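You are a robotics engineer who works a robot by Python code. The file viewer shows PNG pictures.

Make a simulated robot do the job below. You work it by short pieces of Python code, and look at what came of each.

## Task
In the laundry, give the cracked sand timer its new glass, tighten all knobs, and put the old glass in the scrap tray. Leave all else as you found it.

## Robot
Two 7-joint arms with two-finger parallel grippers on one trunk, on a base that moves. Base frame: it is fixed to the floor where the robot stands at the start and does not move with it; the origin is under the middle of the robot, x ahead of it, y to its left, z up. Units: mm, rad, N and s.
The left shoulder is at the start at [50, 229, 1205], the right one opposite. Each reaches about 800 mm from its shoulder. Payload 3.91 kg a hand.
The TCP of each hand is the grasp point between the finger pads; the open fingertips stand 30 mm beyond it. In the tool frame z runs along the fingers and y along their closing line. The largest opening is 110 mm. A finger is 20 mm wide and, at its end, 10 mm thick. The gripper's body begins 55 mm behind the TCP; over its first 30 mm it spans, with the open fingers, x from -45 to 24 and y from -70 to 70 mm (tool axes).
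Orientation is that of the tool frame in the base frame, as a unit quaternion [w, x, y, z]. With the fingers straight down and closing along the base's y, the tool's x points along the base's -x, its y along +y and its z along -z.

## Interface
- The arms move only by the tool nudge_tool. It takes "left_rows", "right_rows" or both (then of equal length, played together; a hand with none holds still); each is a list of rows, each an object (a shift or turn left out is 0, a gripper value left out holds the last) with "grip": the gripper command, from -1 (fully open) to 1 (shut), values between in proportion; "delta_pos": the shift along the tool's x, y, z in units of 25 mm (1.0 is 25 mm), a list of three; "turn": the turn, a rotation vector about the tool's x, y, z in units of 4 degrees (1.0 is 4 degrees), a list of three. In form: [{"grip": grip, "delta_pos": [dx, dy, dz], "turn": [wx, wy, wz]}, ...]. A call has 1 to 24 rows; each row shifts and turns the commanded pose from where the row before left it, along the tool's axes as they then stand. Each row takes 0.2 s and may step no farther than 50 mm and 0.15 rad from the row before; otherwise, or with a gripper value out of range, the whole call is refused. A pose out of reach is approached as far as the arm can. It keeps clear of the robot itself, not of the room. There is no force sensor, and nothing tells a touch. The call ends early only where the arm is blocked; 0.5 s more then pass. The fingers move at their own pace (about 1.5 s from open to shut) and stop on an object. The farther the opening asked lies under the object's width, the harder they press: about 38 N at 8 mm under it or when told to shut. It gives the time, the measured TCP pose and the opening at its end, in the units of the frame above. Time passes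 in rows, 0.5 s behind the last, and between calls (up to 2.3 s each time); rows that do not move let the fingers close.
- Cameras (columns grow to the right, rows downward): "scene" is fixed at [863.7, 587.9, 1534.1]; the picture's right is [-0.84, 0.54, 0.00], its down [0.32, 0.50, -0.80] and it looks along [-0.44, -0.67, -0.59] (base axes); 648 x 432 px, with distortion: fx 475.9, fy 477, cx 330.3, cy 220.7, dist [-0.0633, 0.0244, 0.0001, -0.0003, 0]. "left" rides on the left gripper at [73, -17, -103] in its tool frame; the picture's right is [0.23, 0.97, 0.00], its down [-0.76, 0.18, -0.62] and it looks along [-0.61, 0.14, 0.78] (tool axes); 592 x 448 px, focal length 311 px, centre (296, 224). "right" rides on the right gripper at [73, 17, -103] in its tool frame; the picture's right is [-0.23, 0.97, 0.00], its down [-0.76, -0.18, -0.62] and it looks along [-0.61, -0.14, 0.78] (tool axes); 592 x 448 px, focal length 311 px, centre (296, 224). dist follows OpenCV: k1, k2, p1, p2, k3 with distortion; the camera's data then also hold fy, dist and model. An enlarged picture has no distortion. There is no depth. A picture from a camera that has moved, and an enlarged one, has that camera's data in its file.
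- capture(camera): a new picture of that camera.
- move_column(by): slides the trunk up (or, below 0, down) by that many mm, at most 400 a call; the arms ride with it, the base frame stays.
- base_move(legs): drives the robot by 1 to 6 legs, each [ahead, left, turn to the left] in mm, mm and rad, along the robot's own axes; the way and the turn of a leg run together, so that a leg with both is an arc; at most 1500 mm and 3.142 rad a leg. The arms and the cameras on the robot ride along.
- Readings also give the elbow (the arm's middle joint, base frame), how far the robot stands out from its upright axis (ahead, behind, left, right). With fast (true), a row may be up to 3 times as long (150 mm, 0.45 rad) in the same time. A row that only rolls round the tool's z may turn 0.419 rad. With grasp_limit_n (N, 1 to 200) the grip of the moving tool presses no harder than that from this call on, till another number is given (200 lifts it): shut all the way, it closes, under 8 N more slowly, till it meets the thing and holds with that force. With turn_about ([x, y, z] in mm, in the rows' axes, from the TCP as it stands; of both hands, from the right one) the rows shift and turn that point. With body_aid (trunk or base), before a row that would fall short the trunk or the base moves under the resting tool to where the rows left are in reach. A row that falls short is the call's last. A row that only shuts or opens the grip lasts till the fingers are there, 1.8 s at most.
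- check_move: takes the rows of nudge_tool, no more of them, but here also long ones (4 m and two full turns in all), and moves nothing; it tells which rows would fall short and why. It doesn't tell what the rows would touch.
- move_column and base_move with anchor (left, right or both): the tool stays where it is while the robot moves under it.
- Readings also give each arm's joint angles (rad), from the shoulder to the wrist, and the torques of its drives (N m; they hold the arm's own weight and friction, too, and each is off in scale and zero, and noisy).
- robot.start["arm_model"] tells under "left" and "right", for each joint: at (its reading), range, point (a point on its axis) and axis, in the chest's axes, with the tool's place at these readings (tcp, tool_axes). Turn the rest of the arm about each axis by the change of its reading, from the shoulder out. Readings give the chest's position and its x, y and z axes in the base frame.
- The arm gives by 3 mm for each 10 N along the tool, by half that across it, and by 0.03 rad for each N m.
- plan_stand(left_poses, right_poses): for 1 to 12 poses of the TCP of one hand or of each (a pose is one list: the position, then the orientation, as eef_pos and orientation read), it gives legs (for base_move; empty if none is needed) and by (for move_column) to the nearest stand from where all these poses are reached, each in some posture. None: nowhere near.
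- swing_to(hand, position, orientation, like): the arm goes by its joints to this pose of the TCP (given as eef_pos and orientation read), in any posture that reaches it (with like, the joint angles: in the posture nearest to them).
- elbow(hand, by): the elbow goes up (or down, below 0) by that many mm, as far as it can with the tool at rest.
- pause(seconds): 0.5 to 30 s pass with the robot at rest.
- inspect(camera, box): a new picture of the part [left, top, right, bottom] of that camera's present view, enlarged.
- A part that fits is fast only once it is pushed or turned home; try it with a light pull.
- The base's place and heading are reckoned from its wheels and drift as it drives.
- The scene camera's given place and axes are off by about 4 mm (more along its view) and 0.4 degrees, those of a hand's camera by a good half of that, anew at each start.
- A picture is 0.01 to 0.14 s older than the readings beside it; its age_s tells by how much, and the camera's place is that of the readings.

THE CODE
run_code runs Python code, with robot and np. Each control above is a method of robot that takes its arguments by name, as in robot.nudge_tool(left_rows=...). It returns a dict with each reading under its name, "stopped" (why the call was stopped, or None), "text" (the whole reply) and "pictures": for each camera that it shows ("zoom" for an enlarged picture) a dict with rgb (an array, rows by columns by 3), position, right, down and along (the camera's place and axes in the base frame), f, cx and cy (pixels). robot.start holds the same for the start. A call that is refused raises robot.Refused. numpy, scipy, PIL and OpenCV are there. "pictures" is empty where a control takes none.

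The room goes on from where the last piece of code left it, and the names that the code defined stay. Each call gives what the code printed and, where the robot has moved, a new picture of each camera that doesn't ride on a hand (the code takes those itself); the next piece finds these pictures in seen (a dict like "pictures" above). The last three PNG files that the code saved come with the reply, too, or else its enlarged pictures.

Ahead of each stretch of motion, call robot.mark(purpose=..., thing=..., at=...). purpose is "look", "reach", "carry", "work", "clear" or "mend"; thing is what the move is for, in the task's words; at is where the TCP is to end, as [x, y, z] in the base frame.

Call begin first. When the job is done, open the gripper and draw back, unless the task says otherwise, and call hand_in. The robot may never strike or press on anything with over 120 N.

Request:
begin()

```text
The code runs in /workdir/runs/start0.
time: 0.0
left_eef_pos: [468.6, 118.2, 1236.0]
left_orientation: [0.0, 0.0, 1.0, 0.0]
left_opening: 109.9
left_joint angles: [2.281, 0.44, -1.909, 1.436, -0.946, 1.66, -2.229]
left_joint torques: [11.48, -0.15, 5.0, -3.37, 0.07, -0.06, 0.01]
left_elbow: [273.9, 347.7, 1391.0]
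right_eef_pos: [299.7, -186.0, 1198.7]
right_orientation: [0.001, 0.0, 1.0, 0.0]
right_opening: 110.0
right_joint angles: [1.749, 0.85, -1.045, 2.194, -1.051, 2.011, -1.646]
right_joint torques: [10.4, -0.31, 5.11, -1.55, -0.07, -0.07, -0.04]
right_elbow: [264.7, -452.1, 1251.1]
trunk travel left (down, up): [-425.0, 78.0]
robot x, y, heading: [1.2, 4.0, 0.002]
stands out: [516.0, 295.0, 415.0, 519.0]
chest position: [0.4, 0.2, 1205.4]
chest axes: [[1.0, 0.0, 0.0], [0.0, 1.0, 0.0], [0.0, 0.0, 1.0]]
at 0 s; pictures: scene
```

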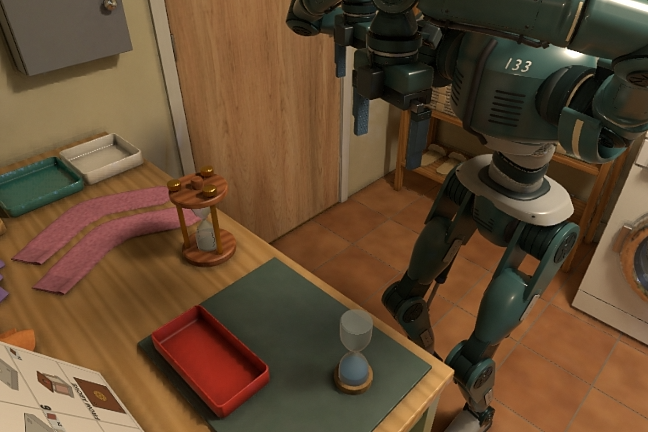

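```python
from PIL import Image
import json
print(robot.start.keys())
print(robot.start['text'])
print(robot.start['arm_model'])
def save(p,name):
    Image.fromarray(p['rgb']).save(name)
for c in ['left','right']:
    r=robot.capture(camera=c)
    p=r['pictures'][c]
    print({k:v for k,v in p.items() if k!='rgb'})
    save(p,c+'.png')
r=robot.inspect(camera='scene',box=[140,150,260,280])
save(r['pictures']['zoom'],'z.png')
print({k:v for k,v in r['pictures']['zoom'].items() if k!='rgb'})
print({k:v for k,v in robot.start['pictures']['scene'].items() if k!='rgb'})
```

```text
dict_keys(['stopped', 'text', 'time', 'left_eef_pos', 'left_orientation', 'left_opening', 'left_joint angles', 'left_joint torques', 'left_elbow', 'right_eef_pos', 'right_orientation', 'right_opening', 'right_joint angles', 'right_joint torques', 'right_elbow', 'trunk travel left (down, up)', 'robot x, y, heading', 'stands out', 'chest position', 'chest axes', 'pictures', 'arm_model'])
time: 0.0
left_eef_pos: [468.6, 118.2, 1236.0]
left_orientation: [0.0, 0.0, 1.0, 0.0]
left_opening: 109.9
left_joint angles: [2.281, 0.44, -1.909, 1.436, -0.946, 1.66, -2.229]
left_joint torques: [11.48, -0.15, 5.0, -3.37, 0.07, -0.06, 0.01]
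left_elbow: [273.9, 347.7, 1391.0]
right_eef_pos: [299.7, -186.0, 1198.7]
right_orientation: [0.001, 0.0, 1.0, 0.0]
right_opening: 110.0
right_joint angles: [1.749, 0.85, -1.045, 2.194, -1.051, 2.011, -1.646]
right_joint torques: [10.4, -0.31, 5.11, -1.55, -0.07, -0.07, -0.04]
right_elbow: [264.7, -452.1, 1251.1]
trunk travel left (down, up): [-425.0, 78.0]
robot x, y, heading: [1.2, 4.0, 0.002]
stands out: [516.0, 295.0, 415.0, 519.0]
chest position: [0.4, 0.2, 1205.4]
chest axes: [[1.0, 0.0, 0.0], [0.0, 1.0, 0.0], [0.0, 0.0, 1.0]]
{'left': {'at': [2.28045, 0.43982, -1.90991, 1.43553, -0.94562, 1.65963, -2.22861], 'range': [[-1.15192, 2.96706], [-0.40143, 2.56563], [-2.56563, 2.56563], [0.03491, 2.51327], [-2.86234, 2.86234], [-2.00713, 2.00713], [-3.00197, 3.00197]], 'point': [[50.0, 164.6, 0.0], [50.0, 229.0, 0.0], [113.8, 268.6, 54.8], [273.2, 343.9, 183.0], [343.9, 279.0, 203.1], [468.1, 118.3, 221.3], [468.1, 118.3, 166.3]], 'axis': [[0.0, -1.0, 0.0], [-0.6516, 0.0, 0.7585], [-0.6863, -0.4258, -0.5896], [0.5071, 0.3009, -0.8076], [-0.6091, 0.7881, -0.0888], [0.7912, 0.6116, 0.0], [-0.0001, 0.0001, 1.0]], 'slides': [False, False, False, False, False, False, False], 'tcp': [468.1, 118.2, 31.3], 'tool_axes': [[-1.0, -0.0002, -0.0001], [-0.0002, 1.0, -0.0001], [0.0001, -0.0001, -1.0]]}, 'right': {'at': [1.74847, 0.84998, -1.04563, 2.19475, -1.05139, 2.00992, -1.64654], 'range': [[-1.15192, 2.96706], [-0.40143, 2.56563], [-2.56563, 2.56563], [0.03491, 2.51327], [-2.86234, 2.86234], [-2.00713, 2.00713], [-3.00197, 3.00197]], 'point': [[50.0, -164.6, 0.0], [50.0, -229.0, 0.0], [110.4, -298.9, 10.8], [262.4, -450.5, 48.3], [285.9, -369.4, 98.2], [299.8, -185.3, 185.0], [299.8, -185.3, 130.0]], 'axis': [[0.0, -1.0, 0.0], [0.1767, 0.0, -0.9843], [0.6496, -0.7513, 0.1166], [-0.5237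, -0.3309, 0.785], [0.0679, 0.9023, 0.4256], [-0.9971, 0.0755, -0.001], [0.001, 0.0004, -1.0]], 'slides': [False, False, False, False, False, False, False], 'tcp': [299.9, -185.2, -5.0], 'tool_axes': [[-1.0, -0.0001, -0.001], [-0.0001, 1.0, 0.0004], [0.001, 0.0004, -1.0]]}}
{'position': array([ 395.2,   99.6, 1339.3]), 'right': array([-2.273e-01,  9.738e-01, -2.000e-04]), 'down': array([0.7612, 0.1778, 0.6237]), 'along': array([ 0.6074,  0.1417, -0.7817]), 'f': 310.9, 'cx': 296.0, 'cy': 224.0, 'age_s': 0.095}
{'position': array([ 227.1, -168.5, 1302.1]), 'right': array([ 2.272e-01,  9.739e-01, -1.000e-04]), 'down': array([ 0.7626, -0.1779,  0.622 ]), 'along': array([ 0.6057, -0.1414, -0.783 ]), 'f': 310.9, 'cx': 296.0, 'cy': 224.0, 'age_s': 0.085}
{'position': array([ 863.7,  587.9, 1534.1]), 'right': array([-0.839 ,  0.5442,  0.    ]), 'down': array([ 0.3238,  0.4992, -0.8037]), 'along': array([-0.4374, -0.6743, -0.595 ]), 'f': 1584.5, 'cx': 761.3, 'cy': 237.2, 'age_s': 0.073}
{'position': array([ 863.7,  587.9, 1534.1]), 'right': array([-0.839 ,  0.5442,  0.    ]), 'down': array([ 0.3238,  0.4992, -0.8037]), 'along': array([-0.4374, -0.6743, -0.595 ]), 'f': 475.9, 'cx': 330.3, 'cy': 220.7, 'fy': 477.0, 'dist': array([-0.0633,  0.0244,  0.0001, -0.0003,  0.    ]), 'model': 'radial', 'age_s': 0.073}
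at 0 s; pictures: left.png, right.png, z.png
```

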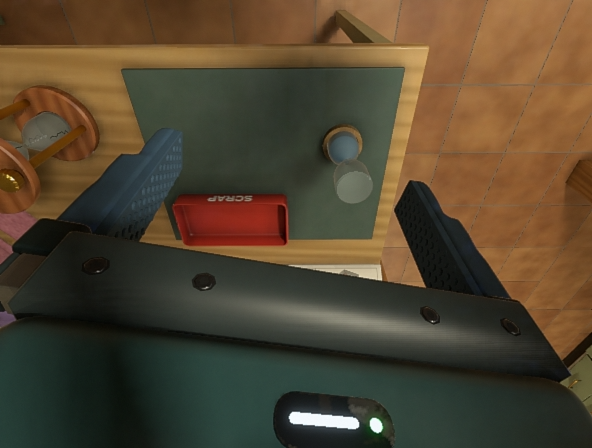

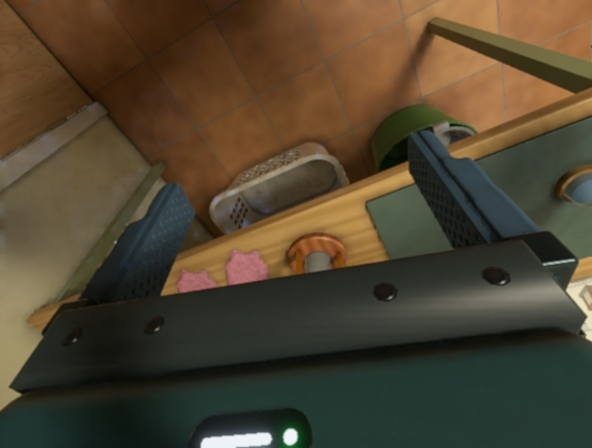

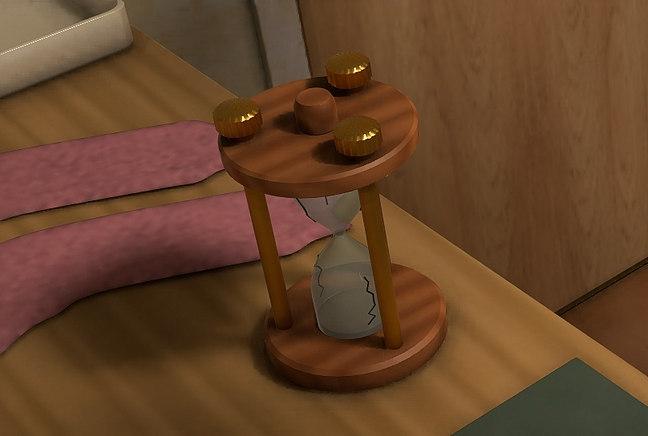

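```python
Z={}
def zoom(cam,box,name):
    r=robot.inspect(camera=cam,box=box)
    p=r['pictures']['zoom']; Z[name]=p; save(p,name+'.png'); 
    print(name,p['rgb'].shape,{k:v for k,v in p.items() if k!='rgb'})
    return p
zoom('scene',[160,158,240,222],'s_top')
zoom('scene',[300,300,410,400],'s_new')
zoom('scene',[0,330,160,432],'s_paper')
```

```text
s_top (436, 648, 3) {'position': array([ 863.7,  587.9, 1534.1]), 'right': array([-0.839 ,  0.5442,  0.    ]), 'down': array([ 0.3238,  0.4992, -0.8037]), 'along': array([-0.4374, -0.6743, -0.595 ]), 'f': 3225.7, 'cx': 1212.7, 'cy': 427.5, 'age_s': 0.073}
s_new (436, 648, 3) {'position': array([ 863.7,  587.9, 1534.1]), 'right': array([-0.839 ,  0.5442,  0.    ]), 'down': array([ 0.3238,  0.4992, -0.8037]), 'along': array([-0.4374, -0.6743, -0.595 ]), 'f': 2046.6, 'cx': 216.3, 'cy': -341.0, 'age_s': 0.073}
s_paper (436, 648, 3) {'position': array([ 863.7,  587.9, 1534.1]), 'right': array([-0.839 ,  0.5442,  0.    ]), 'down': array([ 0.3238,  0.4992, -0.8037]), 'along': array([-0.4374, -0.6743, -0.595 ]), 'f': 1823.2, 'cx': 1307.4, 'cy': -410.4, 'age_s': 0.073}
at 0 s; pictures: s_top.png, s_new.png, s_paper.png
```

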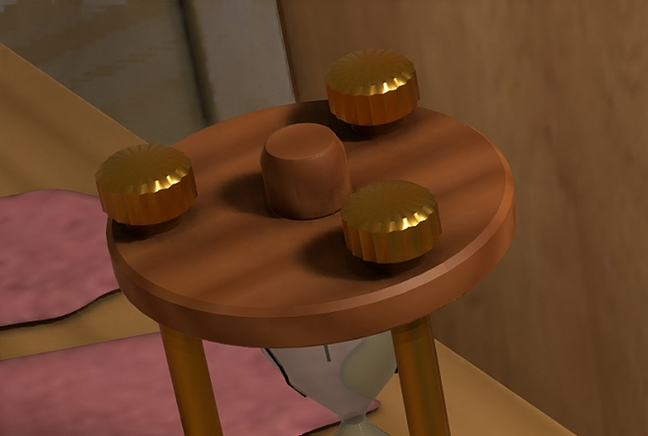

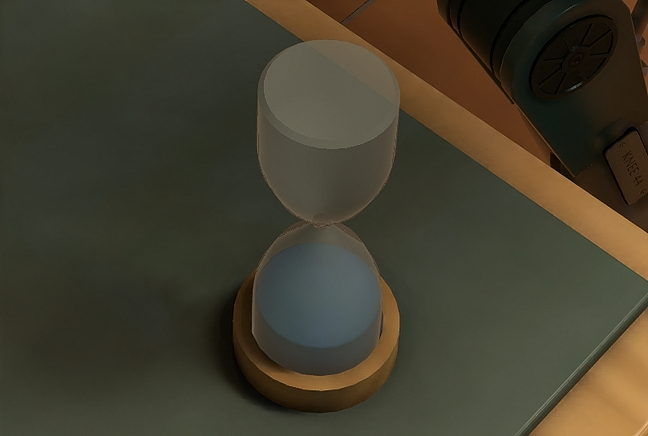

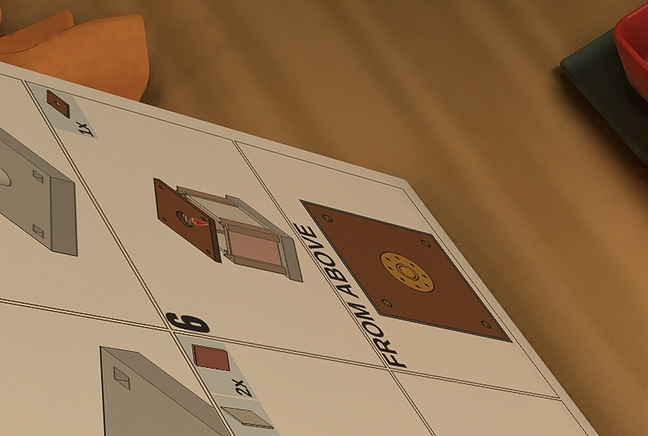

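```python
zoom('left',[0,80,120,220],'l_timer')
zoom('left',[300,115,400,215],'l_new')
zoom('right',[270,220,370,290],'r_timer')
```

```text
l_timer (448, 592, 3) {'position': array([ 395.2,   99.6, 1339.3]), 'right': array([-2.273e-01,  9.738e-01, -2.000e-04]), 'down': array([0.7612, 0.1778, 0.6237]), 'along': array([ 0.6074,  0.1417, -0.7817]), 'f': 994.8, 'cx': 947.2, 'cy': 460.8, 'age_s': 0.095}
l_new (448, 592, 3) {'position': array([ 395.2,   99.6, 1339.3]), 'right': array([-2.273e-01,  9.738e-01, -2.000e-04]), 'down': array([0.7612, 0.1778, 0.6237]), 'along': array([ 0.6074,  0.1417, -0.7817]), 'f': 1392.7, 'cx': 54.1, 'cy': 488.3, 'age_s': 0.095}
r_timer (448, 592, 3) {'position': array([ 227.1, -168.5, 1302.1]), 'right': array([ 2.272e-01,  9.739e-01, -1.000e-04]), 'down': array([ 0.7626, -0.1779,  0.622 ]), 'along': array([ 0.6057, -0.1414, -0.783 ]), 'f': 1840.4, 'cx': 153.9, 'cy': 40.5, 'age_s': 0.085}
at 0 s; pictures: l_timer.png, l_new.png, r_timer.png
```

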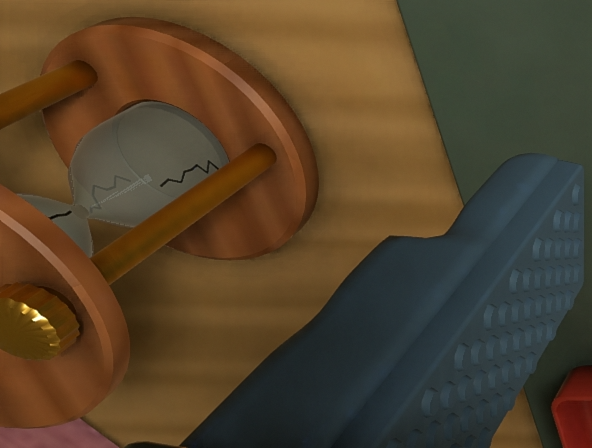

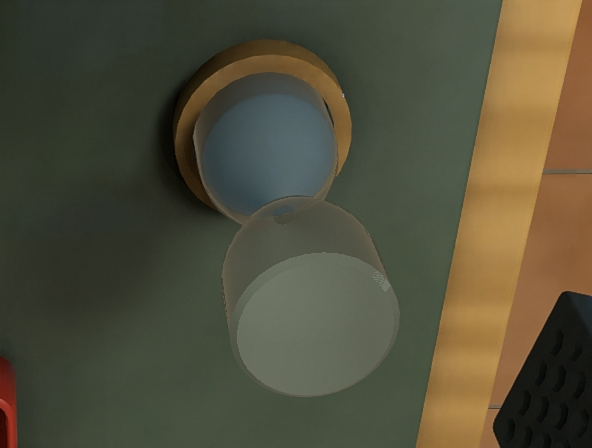

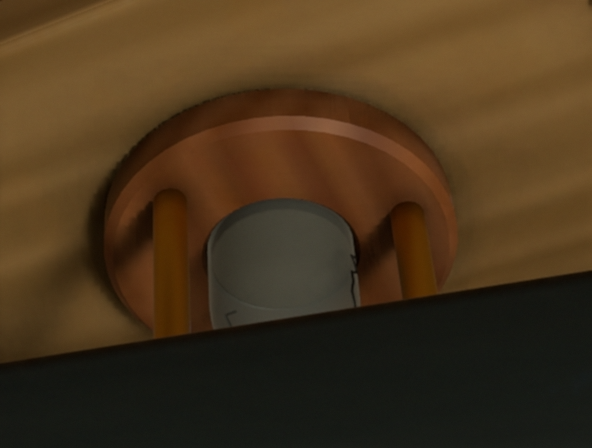

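```python
import cv2
np.set_printoptions(precision=1,suppress=True)
def ray(p,u,v):
    if 'dist' in p:
        K=np.array([[p['f'],0,p['cx']],[0,p.get('fy',p['f']),p['cy']],[0,0,1]])
        x,y=cv2.undistortPoints(np.array([[[u,v]]],float),K,np.array(p['dist']))[0,0]
    else:
        x=(u-p['cx'])/p['f']; y=(v-p['cy'])/p['f']
    d=x*np.array(p['right'])+y*np.array(p['down'])+np.array(p['along'])
    return np.array(p['position'],float),d/np.linalg.norm(d)
def onz(p,u,v,z):
    o,d=ray(p,u,v); return o+d*(z-o[2])/d[2]
def tri(*obs):
    A=np.zeros((3,3));b=np.zeros(3);rs=[]
    for p,u,v in obs:
        o,d=ray(p,u,v);M=np.eye(3)-np.outer(d,d);A+=M;b+=M@o;rs.append((o,M))
    x=np.linalg.solve(A,b)
    return x,[round(float(np.linalg.norm(M@(x-o))),1) for o,M in rs]
def proj(p,X):
    X=np.atleast_2d(X)-np.array(p['position'])
    x=X@np.array(p['right']);y=X@np.array(p['down']);z=X@np.array(p['along'])
    x=x/z;y=y/z
    if 'dist' in p:
        k=p['dist'];r2=x*x+y*y;s=1+k[0]*r2+k[1]*r2*r2
        x,y=x*s+2*k[2]*x*y+k[3]*(r2+2*x*x),y*s+k[2]*(r2+2*y*y)+2*k[3]*x*y
    return np.c_[p['f']*x+p['cx'],p.get('fy',p['f'])*y+p['cy']]
S0=robot.start['pictures']['scene']
L0=robot.capture(camera='left')['pictures']['left']
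R0=robot.capture(camera='right')['pictures']['right']
print('mat corner',tri((S0,274.5,258),(L0,122,69),(R0,366,202)))
print('mat corner2',tri((S0,432,367),(L0,405,67)))
print('table corner',tri((S0,454,371),(L0,429,45)))
print('new glass top',tri((Z['s_new'],329,93),(Z['l_new'],316,324)))
print('new glass neck',tri((Z['s_new'],320,226),(Z['l_new'],284,214)))
print('knob A top',tri((Z['s_top'],391,205),(Z['l_timer'],22,325)))
zoom('scene',[160,215,250,275],'s_base')
zoom('scene',[140,295,280,425],'s_tray')
zoom('left',[160,180,300,260],'l_tray')
```

```text
mat corner (array([ 547.3, -118.2,  865.7]), [3.0, 4.8, 2.9])
mat corner2 (array([455.8, 269.4, 868.3]), [1.3, 1.3])
table corner (array([424.7, 292. , 859.5]), [1.0, 1.0])
new glass top (array([ 578.8,  217.5, 1008.1]), [0.4, 0.4])
new glass neck (array([580.4, 218. , 939.8]), [0.4, 0.4])
knob A top (array([ 641.1, -172.5, 1045.5]), [3.9, 3.9])
s_base (436, 648, 3) {'position': array([ 863.7,  587.9, 1534.1]), 'right': array([-0.8,  0.5,  0. ]), 'down': array([ 0.3,  0.5, -0.8]), 'along': array([-0.4, -0.7, -0.6]), 'f': 3377.5, 'cx': 1218.4, 'cy': 44.4, 'age_s': 0.073}
s_tray (436, 648, 3) {'position': array([ 863.7,  587.9, 1534.1]), 'right': array([-0.8,  0.5,  0. ]), 'down': array([ 0.3,  0.5, -0.8]), 'along': array([-0.4, -0.7, -0.6]), 'f': 1555.2, 'cx': 723.1, 'cy': -242.8, 'age_s': 0.073}
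l_tray (448, 592, 3) {'position': array([ 395.2,   99.6, 1339.3]), 'right': array([-0.2,  1. , -0. ]), 'down': array([0.8, 0.2, 0.6]), 'along': array([ 0.6,  0.1, -0.8]), 'f': 1314.5, 'cx': 575.1, 'cy': 240.9, 'age_s': 0.095}
at 0 s; pictures: s_base.png, s_tray.png, l_tray.png
```

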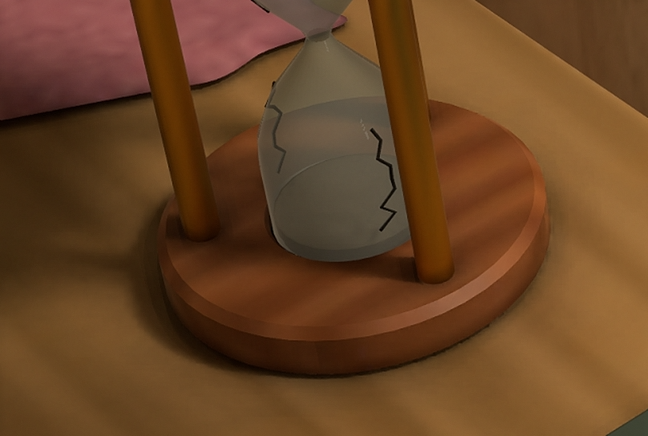

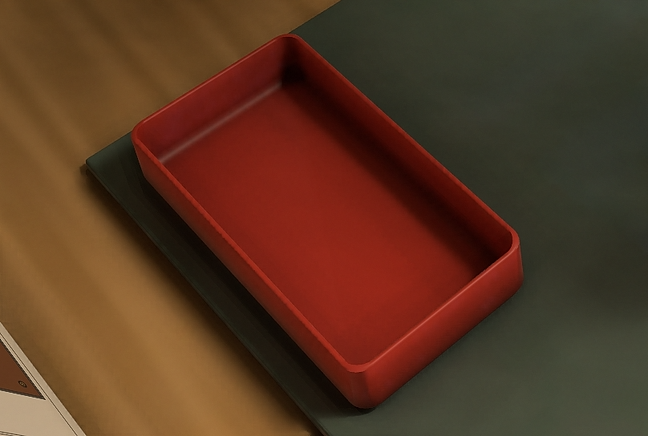

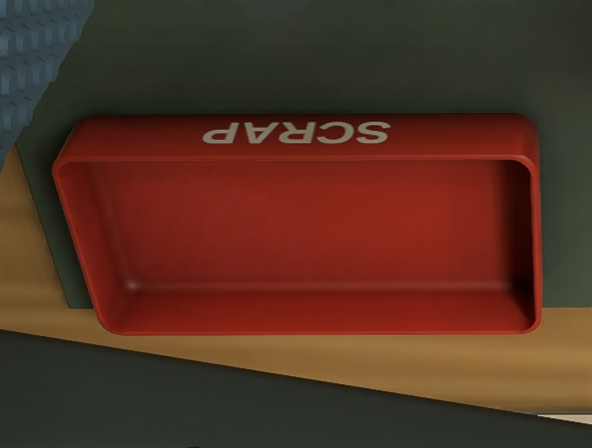

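```python
for z in (0,150,250):
    print(z,'basket',onz(R0,315,145,z),onz(R0,213,205,z),'bucket',onz(R0,420,105,z),onz(R0,373,150,z))
print('leg',onz(R0,433,22,0),onz(L0,340,14,0))
print('edge',onz(R0,180,255,862),onz(R0,400,167,862),onz(R0,590,92,862),onz(L0,0,45,862),onz(S0,270,244,862),onz(S0,145,160,862))
st=Z['s_top']
for z in (1040,1045):
    K=np.array([onz(st,391,205,z),onz(st,144,168,z),onz(st,371,73,z)])
    c=K.mean(0);print(K,c,np.linalg.norm(K-c,axis=1),np.degrees(np.arctan2((K-c)[:,1],(K-c)[:,0])))
sb=Z['s_base']
print('post1',tri((sb,434,272),(Z['l_timer'],259,159),(Z['r_timer'],409,216)))
print('post2',tri((Z['l_timer'],80,76),(Z['r_timer'],169,203)))
for n,(a,b) in dict(c1=((292,35),(58,160)),c2=((519,235),(531,158)),c3=((355,371),(539,331)),c4=((132,130),(107,333))).items():
    print(n,tri((Z['s_tray'],*a),(Z['l_tray'],*b)))
zoom('scene',[360,140,600,432],'s_legs')
zoom('scene',[280,0,480,180],'s_hands')
```

```text
0 basket [ 816.3 -219.2    0. ] [1017.6 -787.9   -0. ] bucket [742.8 233.3   0. ] [899.   30.3   0. ]
150 basket [ 748.4 -213.4  150. ] [ 926.6 -716.5  150. ] bucket [683.4 187.  150. ] [821.6   7.4 150. ]
250 basket [ 703.2 -209.5  250. ] [ 865.9 -669.   250. ] bucket [643.8 156.2 250. ] [770.   -7.9 250. ]
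leg [457.8 273.9   0. ] [463.2 277.1   0. ]
edge [ 591.5 -487.5  862. ] [492.9 -62.  862. ] [435.9 190.9 862. ] [ 556.5 -271.9  862. ] [ 529.8 -173.9  862. ] [ 659.9 -714.   862. ]
[[ 638.4 -188.1 1040. ]
 [ 690.9 -245.7 1040. ]
 [ 615.9 -261.6 1040. ]] [ 648.4 -231.8 1040. ] [44.9 44.7 44.1] [ 102.9  -18.1 -137.4]
[[ 640.7 -180.2 1045. ]
 [ 692.6 -237.3 1045. ]
 [ 618.5 -253.  1045. ]] [ 650.6 -223.5 1045. ] [44.4 44.2 43.7] [ 102.9  -18.1 -137.4]
post1 (array([ 643.8, -180.2,  881.1]), [2.7, 4.6, 3.3])
post2 (array([ 630.4, -257.8,  867.6]), [0.5, 0.5])
c1 (array([738.5, -34.4, 907.8]), [1.4, 1.4])
c2 (array([693.7, 149.7, 909.1]), [1.7, 1.7])
c3 (array([786.4, 172.9, 906.9]), [1.7, 1.7])
c4 (array([830.4, -14.5, 908.4]), [2.0, 2.0])
s_legs (436, 648, 3) {'position': array([ 863.7,  587.9, 1534.1]), 'right': array([-0.8,  0.5,  0. ]), 'down': array([ 0.3,  0.5, -0.8]), 'along': array([-0.4, -0.7, -0.6]), 'f': 694.4, 'cx': 145.3, 'cy': 119.8, 'age_s': 0.073}
s_hands (436, 648, 3) {'position': array([ 863.7,  587.9, 1534.1]), 'right': array([-0.8,  0.5,  0. ]), 'down': array([ 0.3,  0.5, -0.8]), 'along': array([-0.4, -0.7, -0.6]), 'f': 1130.6, 'cx': 203.3, 'cy': 532.8, 'age_s': 0.073}
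at 0 s; pictures: s_legs.png, s_hands.png
```

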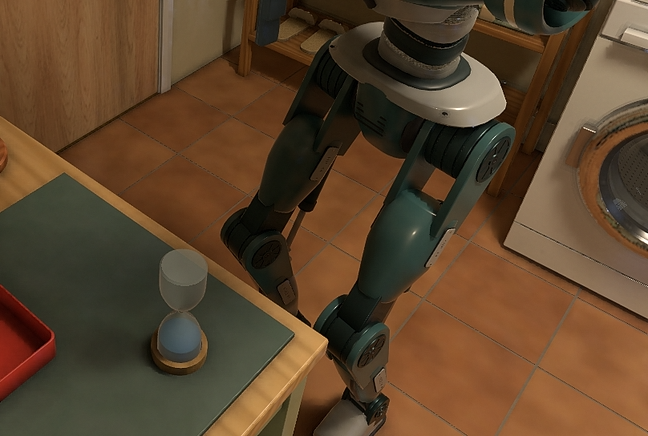

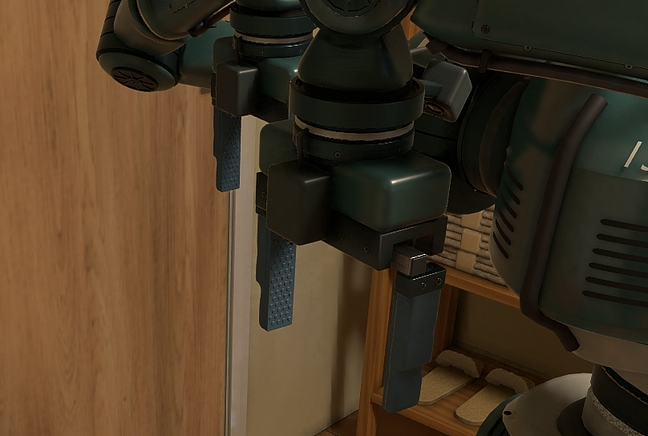

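```python
from scipy.spatial.transform import Rotation as Rot
from scipy.optimize import least_squares
np.set_printoptions(precision=2,suppress=True)
AM=robot.start['arm_model']
def q2R(q): return Rot.from_quat([q[1],q[2],q[3],q[0]]).as_matrix()
def R2q(R):
    x,y,z,w=Rot.from_matrix(R).as_quat(); return [float(w),float(x),float(y),float(z)]
def Rz(a): return Rot.from_rotvec([0,0,a]).as_matrix()
RD=np.diag([-1.,1,-1])
def down(yaw_deg): return Rz(np.radians(yaw_deg))@RD
def side(head_deg,pitch_deg=0):
    h=np.radians(head_deg);p=np.radians(pitch_deg)
    z=np.array([np.cos(h)*np.cos(p),np.sin(h)*np.cos(p),-np.sin(p)])
    x=np.array([np.cos(h)*np.sin(p),np.sin(h)*np.sin(p),np.cos(p)])
    return np.c_[x,np.cross(z,x),z]
def fk(h,q):
    m=AM[h];R=np.eye(3);t=np.zeros(3);pts=[]
    for i in range(7):
        p=np.array(m['point'][i]);a=np.array(m['axis'][i]);a=a/np.linalg.norm(a)
        pts.append(R@p+t)
        Ri=Rot.from_rotvec(a*(q[i]-m['at'][i])).as_matrix()
        t=R@(p-Ri@p)+t;R=R@Ri
    return R@np.array(m['tcp'])+t,R@np.array(m['tool_axes']).T,np.array(pts)
def ik(h,P,R,stand,q0,w=0.02):
    Rb=Rz(stand[2]);Pc=Rb.T@(np.array(P)-np.array([stand[0],stand[1],1205.4]));Rc=Rb.T@R
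    rg=np.array(AM[h]['range'])
    def f(q):
        p,r,_=fk(h,q)
        return np.r_[(p-Pc)/100,Rot.from_matrix(r.T@Rc).as_rotvec()*3,w*(q-q0)]
    s=least_squares(f,np.clip(q0,rg[:,0]+.02,rg[:,1]-.02),bounds=(rg[:,0]+.01,rg[:,1]-.01))
    p,r,pts=fk(h,s.x)
    return s.x,np.linalg.norm(p-Pc),np.linalg.norm(Rot.from_matrix(r.T@Rc).as_rotvec()),pts
qL=np.array(AM['left']['at']);qR=np.array(AM['right']['at'])
print('card',tri((S0,106,387),(L0,381,264)))
print(side(0))
for stand in [(200,-100,-0.15),(200,-60,-0.25),(200,-140,0)]:
    print('stand',stand)
    for n,P in dict(A=(641,-180,1062),B=(692,-237,1062),C=(618,-253,1062),up=(650,-222,1180),new=(579,218,1010),tray=(762,68,1010),mat=(600,-50,897)).items():
        q,e,er,pts=ik('left',P,down(0),stand,qL);print(n,q,round(e,1),round(er,3),pts[3])
    for hd,pt in [(-17,0),(-17,15),(102.5,0),(102.5,15)]:
        R=side(hd,pt);P=np.array([650,-222,950])-R[:,2]*30
        for q0 in ([0.3,0.6,-0.3,1.8,0,0,0],[0.5,0.6,-0.5,1.8,1.5,1,0],[0.5,0.6,-0.5,1.8,-1.5,1,0]):
            q,e,er,pts=ik('right',P,R,stand,np.array(q0));print(hd,pt,q,round(e,1),round(er,3),pts[3],pts[5])
```

```text
card (array([ 810.37,  262.73, 1042.11]), [119.8, 119.8])
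[[ 0.  0.  1.]
 [ 0. -1.  0.]
 [ 1.  0. -0.]]
stand (200, -100, -0.15)
A [ 2.03  0.13 -2.01  1.53 -1.07  1.26 -1.78] 0.0 0.0 [331.24 250.96 130.13]
B [ 1.92 -0.09 -2.    1.08 -1.03  1.36 -1.96] 0.0 0.0 [341.06 183.38  98.55]
C [ 2.01 -0.09 -1.98  1.34 -1.02  1.28 -1.73] 0.0 0.0 [331.11 182.15 123.65]
up [ 2.16 -0.01 -1.9   1.2  -0.9   1.52 -1.9 ] 0.0 0.0 [310.34 205.51 167.86]
new [ 2.09  1.54 -2.12  2.2  -1.58  1.54 -2.33] 0.0 0.0 [ 77.7  538.4    3.89]
tray [ 1.93  0.68 -2.15  1.46 -1.24  1.27 -2.34] 0.0 0.0 [290.12 409.85  78.39]
mat [ 1.73  0.49 -2.17  1.94 -1.62  1.04 -1.57] 0.0 0.0 [329.03 361.05  34.83]
-17 0 [ 0.07  0.18 -0.96  1.92 -1.3  -1.16 -1.83] 0.0 0.0 [  81.76 -268.17 -306.54] [ 245.56  -21.22 -255.52]
-17 0 [-0.04  0.1  -0.84  1.92  1.76  1.02  1.28] 0.0 0.0 [  50.9  -243.67 -310.31] [ 245.56  -21.17 -255.35]
-17 0 [-0.4  -0.39 -0.44  1.92 -1.84 -0.4  -1.83] 0.1 0.0 [ -43.57 -102.91 -268.05] [ 245.54  -21.2  -255.6 ]
-17 15 [ 0.35  0.28 -1.15  2.05 -0.81 -1.53 -1.93] 0.0 0.0 [ 162.67 -296.9  -281.43] [ 252.96  -22.31 -198.59]
-17 15 [-0.09 -0.05 -0.73  2.05  2.09  1.07  0.86] 0.0 0.0 [  36.44 -199.26 -308.93] [ 252.97  -22.29 -198.43]
-17 15 [-0.51 -0.39 -0.21  2.07 -2.85  0.12 -0.7 ] 54.6 0.29 [ -72.31 -106.89 -258.15] [ 228.14 -101.51 -269.16]
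102.5 0 [ 0.76  0.42 -0.81  0.99 -0.78  1.6  -1.71] 0.1 0.0 [ 259.12 -343.05 -199.42] [ 542.24 -258.65 -255.44]
102.5 0 [ 0.94  0.52 -1.23  0.99 -0.44  1.49 -1.87] 0.1 0.0 [ 278.25 -366.27 -159.91] [ 542.27 -258.66 -255.46]
102.5 0 [ 0.64  0.25 -0.37  0.99 -1.16  1.78 -1.59] 0.1 0.0 [ 245.2  -298.54 -231.45] [ 542.27 -258.65 -255.44]
102.5 15 [ 0.84  0.52 -0.91  1.18 -0.92  1.47 -1.58] 0.1 0.0 [ 264.13 -370.05 -175.39] [ 539.58 -251.67 -198.51]
102.5 15 [ 1.03  0.6  -1.28  1.18 -0.62  1.34 -1.72] 0.0 0.0 [ 280.73 -389.56 -132.28] [ 539.6  -251.68 -198.53]
102.5 15 [ 0.68  0.35 -0.49  1.18 -1.26  1.68 -1.47] 0.0 0.0 [ 248.87 -325.9  -218.1 ] [ 539.6  -251.67 -198.51]
stand (200, -60, -0.25)
A [ 2.03  0.13 -2.03  1.5  -1.06  1.26 -1.71] 0.0 0.0 [331.03 252.7  130.27]
B [ 1.92 -0.08 -2.01  1.04 -1.03  1.37 -1.91] 0.0 0.0 [342.44 187.36  96.21]
C [ 2.   -0.09 -2.    1.29 -1.01  1.29 -1.69] 0.0 0.0 [332.54 181.96 120.28]
up [ 2.16 -0.01 -1.92  1.15 -0.9   1.53 -1.85] 0.0 0.0 [311.83 206.2  165.63]
new [ 2.07  1.63 -2.08  2.31 -1.6   1.58 -2.2 ] 0.0 0.0 [ 55.06 539.51  -8.29]
tray [ 1.96  0.74 -2.18  1.55 -1.26  1.26 -2.22] 0.0 0.0 [275.78 426.26  81.37]
mat [ 1.73  0.5  -2.16  1.95 -1.63  1.04 -1.46] 0.0 0.0 [328.84 361.71  33.84]
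-17 0 [ 0.13  0.25 -0.98  1.93 -1.21 -1.09 -1.81] 0.0 0.0 [ 100.22 -288.33 -300.78] [ 256.35  -35.36 -255.52]
-17 0 [-0.03  0.12 -0.8   1.93  1.84  0.89  1.25] 0.0 0.0 [  53.42 -250.39 -309.9 ] [ 256.34  -35.31 -255.35]
-17 0 [-0.37 -0.39 -0.39  1.93 -1.65 -0.27 -2.  ] 0.1 0.001 [ -36.08 -103.76 -270.95] [ 256.32  -35.27 -255.68]
-17 15 [ 0.43  0.34 -1.18  2.05 -0.71 -1.45 -1.91] 0.0 0.0 [ 180.08 -315.94 -268.38] [ 263.82  -35.71 -198.58]
-17 15 [-0.06 -0.02 -0.7   2.05  2.22  0.99  0.78] 0.0 0.0 [  45.79 -210.08 -310.05] [ 263.83  -35.68 -198.44]
-17 15 [-0.43 -0.39 -0.19  2.06 -2.85  0.24 -0.69] 46.9 0.247 [ -51.82 -107.22 -267.04] [ 248.77 -105.12 -259.32]
102.5 0 [ 0.89  0.3  -0.87  0.73 -0.79  1.76 -1.79] 0.1 0.0 [ 291.69 -306.85 -178.98] [ 575.18 -241.99 -255.41]
102.5 0 [ 1.05  0.37 -1.37  0.73 -0.37  1.67 -1.93] 0.1 0.0 [ 308.11 -324.06 -144.4 ] [ 575.22 -241.99 -255.44]
102.5 0 [ 0.79  0.17 -0.41  0.73 -1.21  1.9  -1.69] 0.1 0.0 [ 280.86 -273.88 -202.97] [ 575.22 -241.98 -255.42]
102.5 15 [ 0.94  0.41 -0.96  0.97 -0.91  1.61 -1.67] 0.1 0.0 [ 291.66 -338.08 -161.9 ] [ 571.87 -235.31 -198.51]
102.5 15 [ 1.12  0.48 -1.38  0.97 -0.57  1.49 -1.8 ] 0.1 0.0 [ 307.3  -354.83 -120.29] [ 571.9  -235.31 -198.52]
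102.5 15 [ 0.8   0.26 -0.52  0.97 -1.28  1.79 -1.57] 0.1 0.0 [ 278.35 -300.46 -198.14] [ 571.9 -235.3 -198.5]
stand (200, -140, 0)
A [ 2.01  0.06 -1.98  1.48 -1.07  1.27 -1.89] 0.0 0.0 [334.01 229.55 125.88]
B [ 1.91 -0.18 -1.97  1.03 -1.03  1.38 -2.06] 0.0 0.0 [337.02 156.24  94.01]
C [ 2.01 -0.15 -1.95  1.33 -1.02  1.28 -1.83] 0.0 0.0 [328.38 164.01 121.61]
up [ 2.16 -0.08 -1.87  1.16 -0.9   1.53 -2.01] 0.0 0.0 [309.44 183.78 164.79]
new [ 2.12  1.33 -2.21  2.04 -1.5   1.42 -2.48] 0.0 0.0 [133.36 525.98  36.91]
tray [ 1.87  0.52 -2.11  1.28 -1.2   1.29 -2.5 ] 0.0 0.0 [318.89 367.43  71.04]
mat [ 1.74  0.42 -2.16  1.87 -1.57  1.03 -1.74] 0.0 0.0 [337.84 339.97  36.62]
-17 0 [-0.01  0.13 -0.9   1.92 -1.41 -1.23 -1.83] 0.0 0.0 [  59.72 -252.46 -309.62] [ 239.64  -17.68 -255.52]
-17 0 [-0.06  0.09 -0.85  1.92  1.7   1.17  1.3 ] 0.0 0.0 [  46.02 -241.01 -310.4 ] [ 239.64  -17.63 -255.35]
-17 0 [-0.42 -0.39 -0.46  1.92 -1.94 -0.56 -1.75] 0.0 0.0 [ -48.63 -102.63 -266.11] [ 239.62  -17.68 -255.56]
-17 15 [ 0.25  0.23 -1.07  2.06 -0.94 -1.6  -1.96] 0.0 0.0 [ 135.58 -282.5  -293.81] [ 246.79  -19.86 -198.59]
-17 15 [-0.12 -0.06 -0.74  2.06  1.96  1.18  0.94] 0.0 0.0 [  29.25 -196.   -308.2 ] [ 246.81  -19.84 -198.43]
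-17 15 [-0.59 -0.39 -0.19  2.09 -2.85  0.   -0.68] 62.4 0.34 [ -91.33 -107.27 -248.42] [ 207.88 -109.92 -278.06]
102.5 0 [ 0.6   0.57 -0.71  1.24 -0.77  1.44 -1.67] 0.0 0.0 [ 213.37 -385.43 -212.95] [ 497.53 -296.78 -255.45]
102.5 0 [ 0.78  0.69 -1.09  1.24 -0.47  1.32 -1.83] 0.0 0.0 [ 233.22 -412.58 -170.99] [ 497.55 -296.79 -255.47]
102.5 0 [ 0.47  0.35 -0.29  1.24 -1.13  1.65 -1.52] 0.0 0.0 [ 198.77 -330.49 -253.13] [ 497.56 -296.78 -255.45]
102.5 15 [ 0.7   0.68 -0.81  1.4  -0.92  1.32 -1.51] 0.0 0.0 [ 221.55 -411.58 -183.69] [ 495.93 -289.48 -198.52]
102.5 15 [ 0.82  0.75 -1.03  1.4   2.39 -1.23  1.54] 0.0 0.0 [ 231.76 -426.8  -156.03] [ 495.87 -289.47 -198.45]
102.5 15 [ 0.52  0.47 -0.41  1.4  -1.24  1.55 -1.39] 0.0 0.0 [ 206.17 -361.74 -233.45] [ 495.96 -289.48 -198.51]
at 0 s; pictures: none, as the robot has not moved
```

```python
print('white tray',[onz(S0,*uv,900) for uv in [(141,150),(112,133),(60,153),(86,172)]])
print('sleeves',[onz(S0,*uv,868) for uv in [(168,188),(195,215),(60,215),(100,230)]])
ST={}
def upd(r):
    global ST
    ST=r
    if r.get('stopped'): print('STOPPED',r['stopped'])
    return r
def pose(h): return np.array(ST[h+'_eef_pos'],float),q2R(ST[h+'_orientation'])
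def show(hs=('left','right')):
    for h in hs:
        p,R=pose(h)
        print(h,'t',ST['time'],p,'z',np.round(R[:,2],3).tolist(),'x',np.round(R[:,0],3).tolist(),'open',ST[h+'_opening'],'\n   q',np.array(ST[h+'_joint angles']),'tq',np.array(ST[h+'_joint torques']))
robot.mark(purpose='reach',thing='sand timer',at=[693,-26,1236])
r=upd(robot.base_move(legs=[[224,-144,0.0]]))
print(r['text'])
L1=robot.capture(camera='left')['pictures']['left'];save(L1,'left.png')
R1=robot.capture(camera='right')['pictures']['right'];save(R1,'right.png')
```

```text
white tray [array([ 665.09, -705.26,  900.  ]), array([ 710.57, -866.04,  900.  ]), array([ 865.65, -818.41,  900.  ]), array([ 822.15, -663.71,  900.  ])]
sleeves [array([ 651.85, -518.  ,  868.  ]), array([ 634.26, -363.16,  868.  ]), array([ 913.65, -544.82,  868.  ]), array([ 842.45, -427.69,  868.  ])]
time: 2.3
left_eef_pos: [696.1, -25.9, 1236.2]
left_orientation: [0.0, -0.001, 1.0, 0.0]
left_opening: 109.9
left_joint angles: [2.281, 0.44, -1.909, 1.436, -0.946, 1.66, -2.229]
left_joint torques: [11.47, -0.06, 4.89, -3.43, 0.08, -0.02, 0.01]
left_elbow: [499.9, 198.6, 1387.0]
right_eef_pos: [528.0, -330.2, 1199.6]
right_orientation: [0.0, -0.001, 1.0, 0.0]
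right_opening: 110.0
right_joint angles: [1.749, 0.85, -1.045, 2.194, -1.051, 2.011, -1.646]
right_joint torques: [10.43, -0.57, 5.02, -1.53, -0.06, -0.06, -0.08]
right_elbow: [488.8, -593.2, 1250.1]
trunk travel left (down, up): [-425.0, 78.0]
robot x, y, heading: [229.6, -146.2, -0.002]
stands out: [516.0, 295.0, 415.0, 520.0]
chest position: [228.5, -145.8, 1205.8]
chest axes: [[1.0, 0.0019, -0.0003], [-0.0019, 1.0, 0.0001], [0.0003, -0.0001, 1.0]]
at 2 s; pictures: scene, left.png, right.png
```

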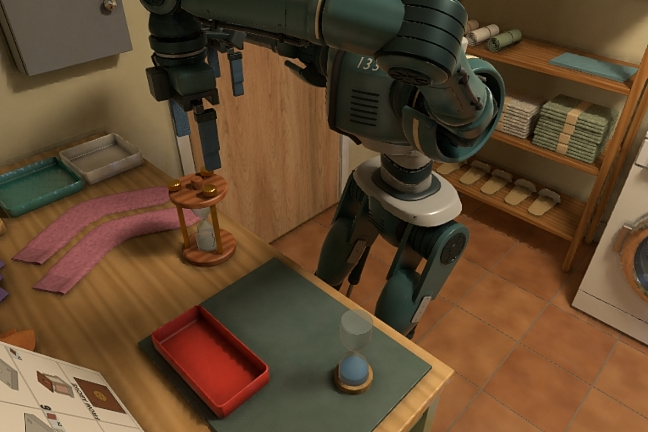

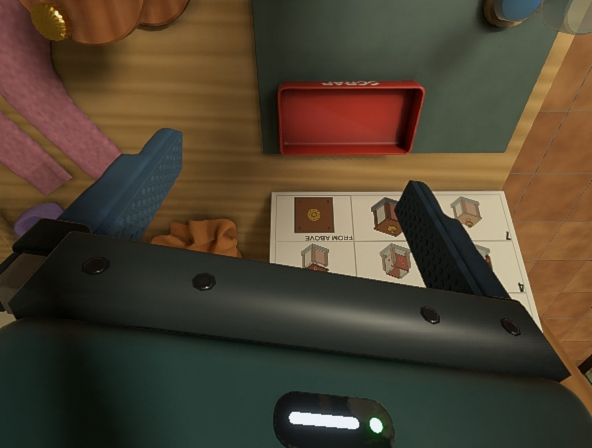

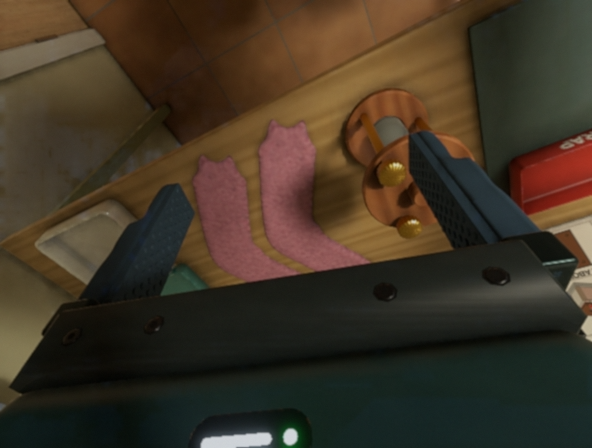

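```python
zoom('left',[20,0,200,80],'l1')
zoom('right',[335,80,485,250],'r1')
zoom('left',[260,180,540,300],'l1card')
```

```text
l1 (448, 592, 3) {'position': array([ 623.1,  -43.1, 1338.7]), 'right': array([-0.23,  0.97,  0.  ]), 'down': array([0.76, 0.18, 0.62]), 'along': array([ 0.61,  0.14, -0.78]), 'f': 1022.4, 'cx': 907.7, 'cy': 736.7, 'age_s': 0.09}
r1 (448, 592, 3) {'position': array([ 456. , -312.9, 1303.7]), 'right': array([0.22, 0.97, 0.  ]), 'down': array([ 0.76, -0.18,  0.62]), 'along': array([ 0.61, -0.14, -0.78]), 'f': 819.2, 'cx': -4.4, 'cy': 379.5, 'age_s': 0.081}
l1card (448, 592, 3) {'position': array([ 623.1,  -43.1, 1338.7]), 'right': array([-0.23,  0.97,  0.  ]), 'down': array([0.76, 0.18, 0.62]), 'along': array([ 0.61,  0.14, -0.78]), 'f': 657.3, 'cx': 76.1, 'cy': 190.2, 'age_s': 0.09}
at 2 s; pictures: l1.png, r1.png, l1card.png
```

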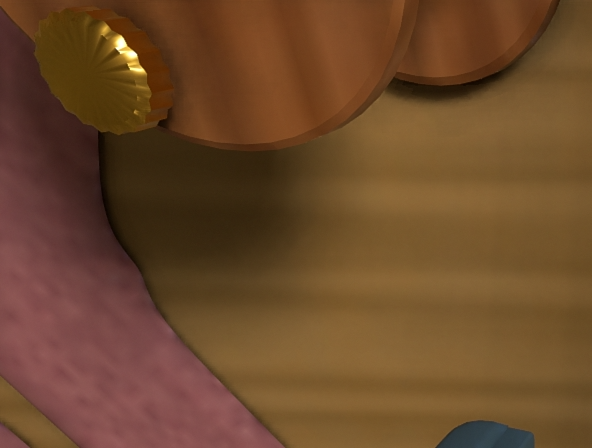

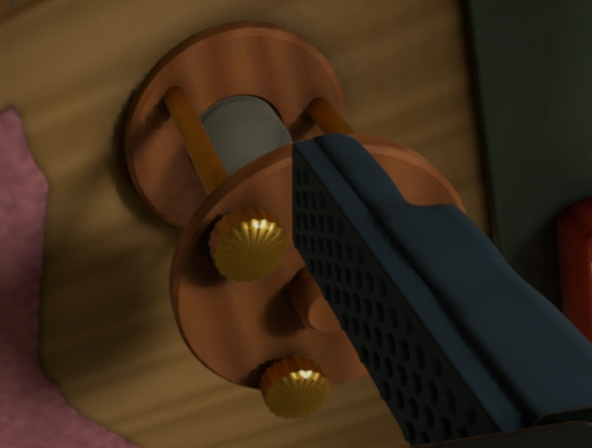

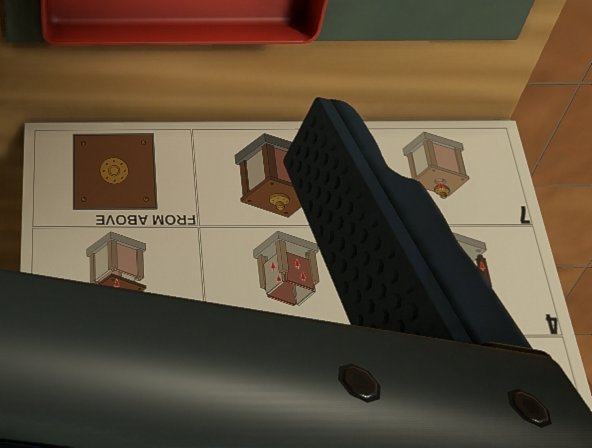

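```python
B,e=tri((Z['l1'],89,73),(Z['r1'],298,394));print('B',B,e)
print('B3',tri((Z['l1'],89,73),(Z['r1'],298,394),(st,144,168)))
print('C',onz(Z['r1'],251,251,B[2]),tri((Z['r1'],251,251),(st,371,73)))
K=np.array([onz(st,391,205,B[2]),onz(st,144,168,B[2]),onz(st,371,73,B[2])]);print(K)

from scipy.spatial.transform import Slerp
from scipy.interpolate import CubicSpline, PchipInterpolator
CMD={h:pose(h) for h in ('left','right')}
def g_of(w): return float(np.clip(1-w/55.,-1,1))
def to_rows(start,poses,grips=None):
    p,R=start;rows=[]
    for i,(p2,R2) in enumerate(poses):
        d=R.T@(p2-p)/25.;w=Rot.from_matrix(R.T@R2).as_rotvec()/np.radians(4)
        row={'delta_pos':[float(x) for x in d],'turn':[float(x) for x in w]}
        if grips is not None and grips[i] is not None: row['grip']=grips[i]
        rows.append(row);p,R=p2,R2
    return rows
def path(start,wps,n=None,v=38.,wv=0.12,ease=True):
    """smooth path through waypoints [(p,R)], n rows"""
    P=np.array([start[0]]+[np.array(w[0],float) for w in wps]);Rs=Rot.from_matrix([start[1]]+[w[1] for w in wps])
    seg=np.array([max(np.linalg.norm(P[i+1]-P[i])/v,(Rs[i].inv()*Rs[i+1]).magnitude()/wv,1e-3) for i in range(len(P)-1)])
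    s=np.r_[0,np.cumsum(seg)];f=PchipInterpolator(s,P) if len(P)>2 else (lambda t:P[0]+(P[1]-P[0])*t/s[-1]);sl=Slerp(s,Rs)
    auto=n is None
    if auto: n=max(2,int(np.ceil(s[-1]))+1)
    while True:
        w=np.ones(n)
        if ease and n>=3: w[0]=.55;w[-1]=.4
        if ease and n>=6: w[1]=.9;w[-2]=.8
        t=np.cumsum(w)/w.sum()*s[-1];t[-1]=s[-1]
        out=[(np.array(f(x)),sl(min(x,s[-1])).as_matrix()) for x in t]
        rows=to_rows(start,out)
        ok=all(np.linalg.norm(r['delta_pos'])*25<49.5 and np.linalg.norm(r['turn'])*np.radians(4)<0.148 for r in rows)
        if ok: return out
        n+=1
C0=np.array([651.,-224.]);HD=102.5
Rr=side(HD);ap=Rr[:,2]
pre=np.r_[C0,985]-ap*(22+75)
print(pre)
pr=path(CMD['right'],[((640,-372,1085),Slerp([0,1],Rot.from_matrix([CMD['right'][1],Rr]))(0.7).as_matrix()),(pre,Rr)])
print(len(pr))
for p,R in pr: print(p,p+30*R[:,2])
pl=path(CMD['left'],[((640,-182,1150),down(-45))],n=len(pr))
r=robot.check_move(left_rows=to_rows(CMD['left'],pl),right_rows=to_rows(CMD['right'],pr));print(r['text'])
```

```text
B [ 700.44 -236.6  1034.57] [1.0, 1.0]
B3 (array([ 695.36, -235.99, 1042.39]), [5.2, 3.1, 4.0])
C [ 626.61 -254.11 1034.57] (array([ 618.95, -255.73, 1044.37]), [1.4, 1.4])
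[[ 635.94 -196.59 1034.57]
 [ 688.99 -254.87 1034.57]
 [ 613.22 -270.98 1034.57]]
[ 671.99 -318.7   985.  ]
18
[ 534.46 -335.84 1197.85] [ 533.18 -334.78 1167.9 ]
[ 544.76 -343.94 1193.9 ] [ 541.49 -341.07 1164.22]
[ 555.83 -351.41 1188.03] [ 550.5  -346.41 1158.93]
[ 566.51 -357.42 1180.73] [ 559.32 -350.22 1152.51]
[ 576.81 -362.12 1172.16] [ 567.96 -352.69 1145.09]
[ 586.72 -365.69 1162.43] [ 576.47 -354.   1136.78]
[ 596.25 -368.28 1151.7 ] [ 584.86 -354.34 1127.7 ]
[ 605.41 -370.04 1140.11] [ 593.16 -353.9  1117.98]
[ 614.21 -371.13 1127.78] [ 601.39 -352.88 1107.72]
[ 622.65 -371.72 1114.87] [ 609.55 -351.46 1097.04]
[ 630.73 -371.95 1101.5 ] [ 617.66 -349.82 1086.03]
[ 638.46 -372.   1087.83] [ 625.72 -348.16 1074.82]
[ 645.8  -369.97 1072.9 ] [ 633.69 -344.61 1062.41]
[ 652.69 -362.47 1054.9 ] [ 641.5  -335.8  1046.96]
[ 659.15 -350.91 1034.51] [ 649.15 -323.14 1029.12]
[ 665.21 -336.81 1012.5 ] [ 656.66 -308.19 1009.6 ]
[ 669.79 -324.73  994.23] [ 662.58 -295.63  993.28]
[ 671.99 -318.7   985.  ] [ 665.5  -289.41  985.  ]
every row is in reach
at 2 s; pictures: scene
```

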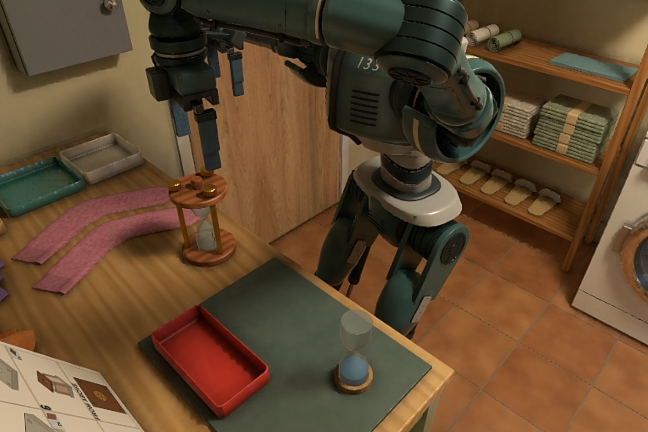

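```python
def go(left=None,right=None,lg=None,rg=None,**kw):
    """left/right: list of poses; lg/rg: opening in mm (number or list)"""
    n=max(len(left or []),len(right or []));args={}
    for h,ps,g in (('left',left,lg),('right',right,rg)):
        if ps is None: continue
        ps=list(ps)+[ps[-1]]*(n-len(ps))
        gs=None if g is None else ([g_of(g)]*n if np.isscalar(g) else [None if x is None else g_of(x) for x in g])
        args[h+'_rows']=to_rows(CMD[h],ps,gs)
    r=upd(robot.nudge_tool(**args,**kw))
    for h,ps in (('left',left),('right',right)):
        if ps is not None:
            CMD[h]=(np.array(ps[-1][0],float),ps[-1][1])
            p,R=pose(h)
            print(' ',h,'err',p-CMD[h][0],np.round(Rot.from_matrix(R@CMD[h][1].T).as_rotvec(),4).tolist(),'open',ST[h+'_opening'],'q7',ST[h+'_joint angles'][6],'tq7',ST[h+'_joint torques'][6])
    return r
def cap(c,name=None):
    p=robot.capture(camera=c)['pictures'][c]
    if name: save(p,name+'.png');Z[name]=p
    return p
C0=np.array([658.,-223.6]);HD=103.
Rr=side(HD);ap=Rr[:,2]
pre=np.r_[C0,975]-ap*(22+72)
pr=path(CMD['right'],[((645,-365,1085),Slerp([0,1],Rot.from_matrix([CMD['right'][1],Rr]))(0.7).as_matrix()),(pre,Rr)])
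pl=path(CMD['left'],[((648,-181,1130),down(-45))],n=len(pr))
robot.mark(purpose='reach',thing='sand timer frame and first knob',at=pre.tolist())
r=go(left=pl,right=pr,lg=37)
show()
cap('left','L2');cap('right','R2')
```

```text
left err [ 0.9  0.1 -0.3] [-0.0008, -0.0018, -0.0005] open 36.9 q7 -2.615 tq7 0.06
  right err [ 1.85  0.79 -0.1 ] [-0.0009, -0.0011, 0.0006] open 110.0 q7 -1.908 tq7 -0.01
left t 6.3 [ 648.9 -180.9 1129.7] z [0.002, -0.001, -1.0] x [-0.707, 0.707, -0.002] open 36.9 
   q [ 2.06  0.12 -1.79  1.52 -1.08  1.45 -2.62] tq [11.9   2.55  5.3  -2.49  0.07 -0.13  0.06]
right t 6.3 [ 681.  -314.4  974.9] z [-0.226, 0.974, -0.001] x [-0.001, 0.001, 1.0] open 110.0 
   q [ 0.93  0.86 -1.3   1.27 -0.27  1.4  -1.91] tq [13.05  3.72  6.6   2.15  1.09  0.44 -0.01]
at 6 s; pictures: scene, L2.png, R2.png
```

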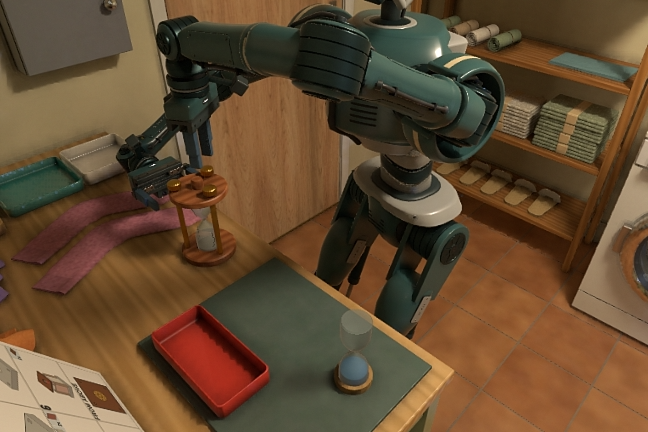

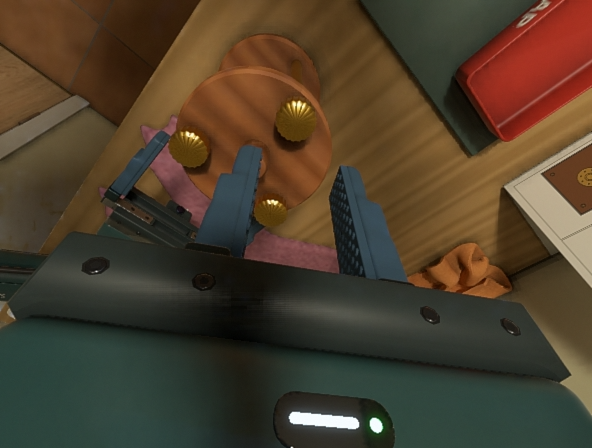

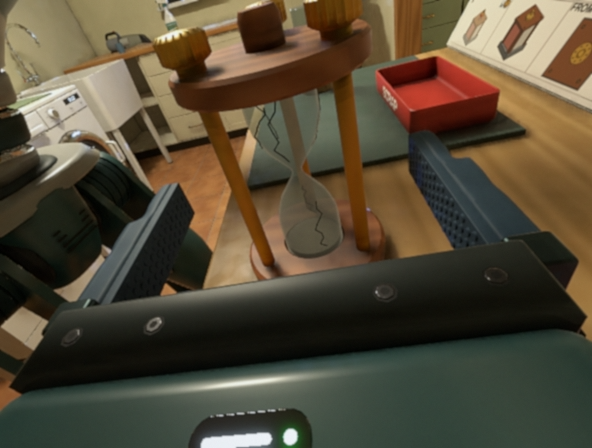

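```python
np.set_printoptions(precision=3,suppress=True)
zoom('left',[155,50,355,240],'l2')
zoom('right',[145,0,385,130],'r2a')
zoom('right',[220,150,400,290],'r2b')
```

```text
l2 (448, 592, 3) {'position': array([ 583.6, -143. , 1232.7]), 'right': array([ 0.527,  0.85 , -0.001]), 'down': array([ 0.663, -0.411,  0.625]), 'along': array([ 0.531, -0.33 , -0.78 ]), 'f': 733.0, 'cx': 392.7, 'cy': 410.3, 'age_s': 0.094}
r2a (448, 592, 3) {'position': array([ 719. , -410.6, 1048.3]), 'right': array([ 0.949,  0.219, -0.228]), 'down': array([-0.033, -0.649, -0.76 ]), 'along': array([-0.315,  0.729, -0.609]), 'f': 766.8, 'cx': 372.5, 'cy': 552.5, 'age_s': 0.084}
r2b (448, 592, 3) {'position': array([ 719. , -410.6, 1048.3]), 'right': array([ 0.949,  0.219, -0.228]), 'down': array([-0.033, -0.649, -0.76 ]), 'along': array([-0.315,  0.729, -0.609]), 'f': 994.8, 'cx': 251.2, 'cy': 236.8, 'age_s': 0.084}
at 6 s; pictures: l2.png, r2a.png, r2b.png
```

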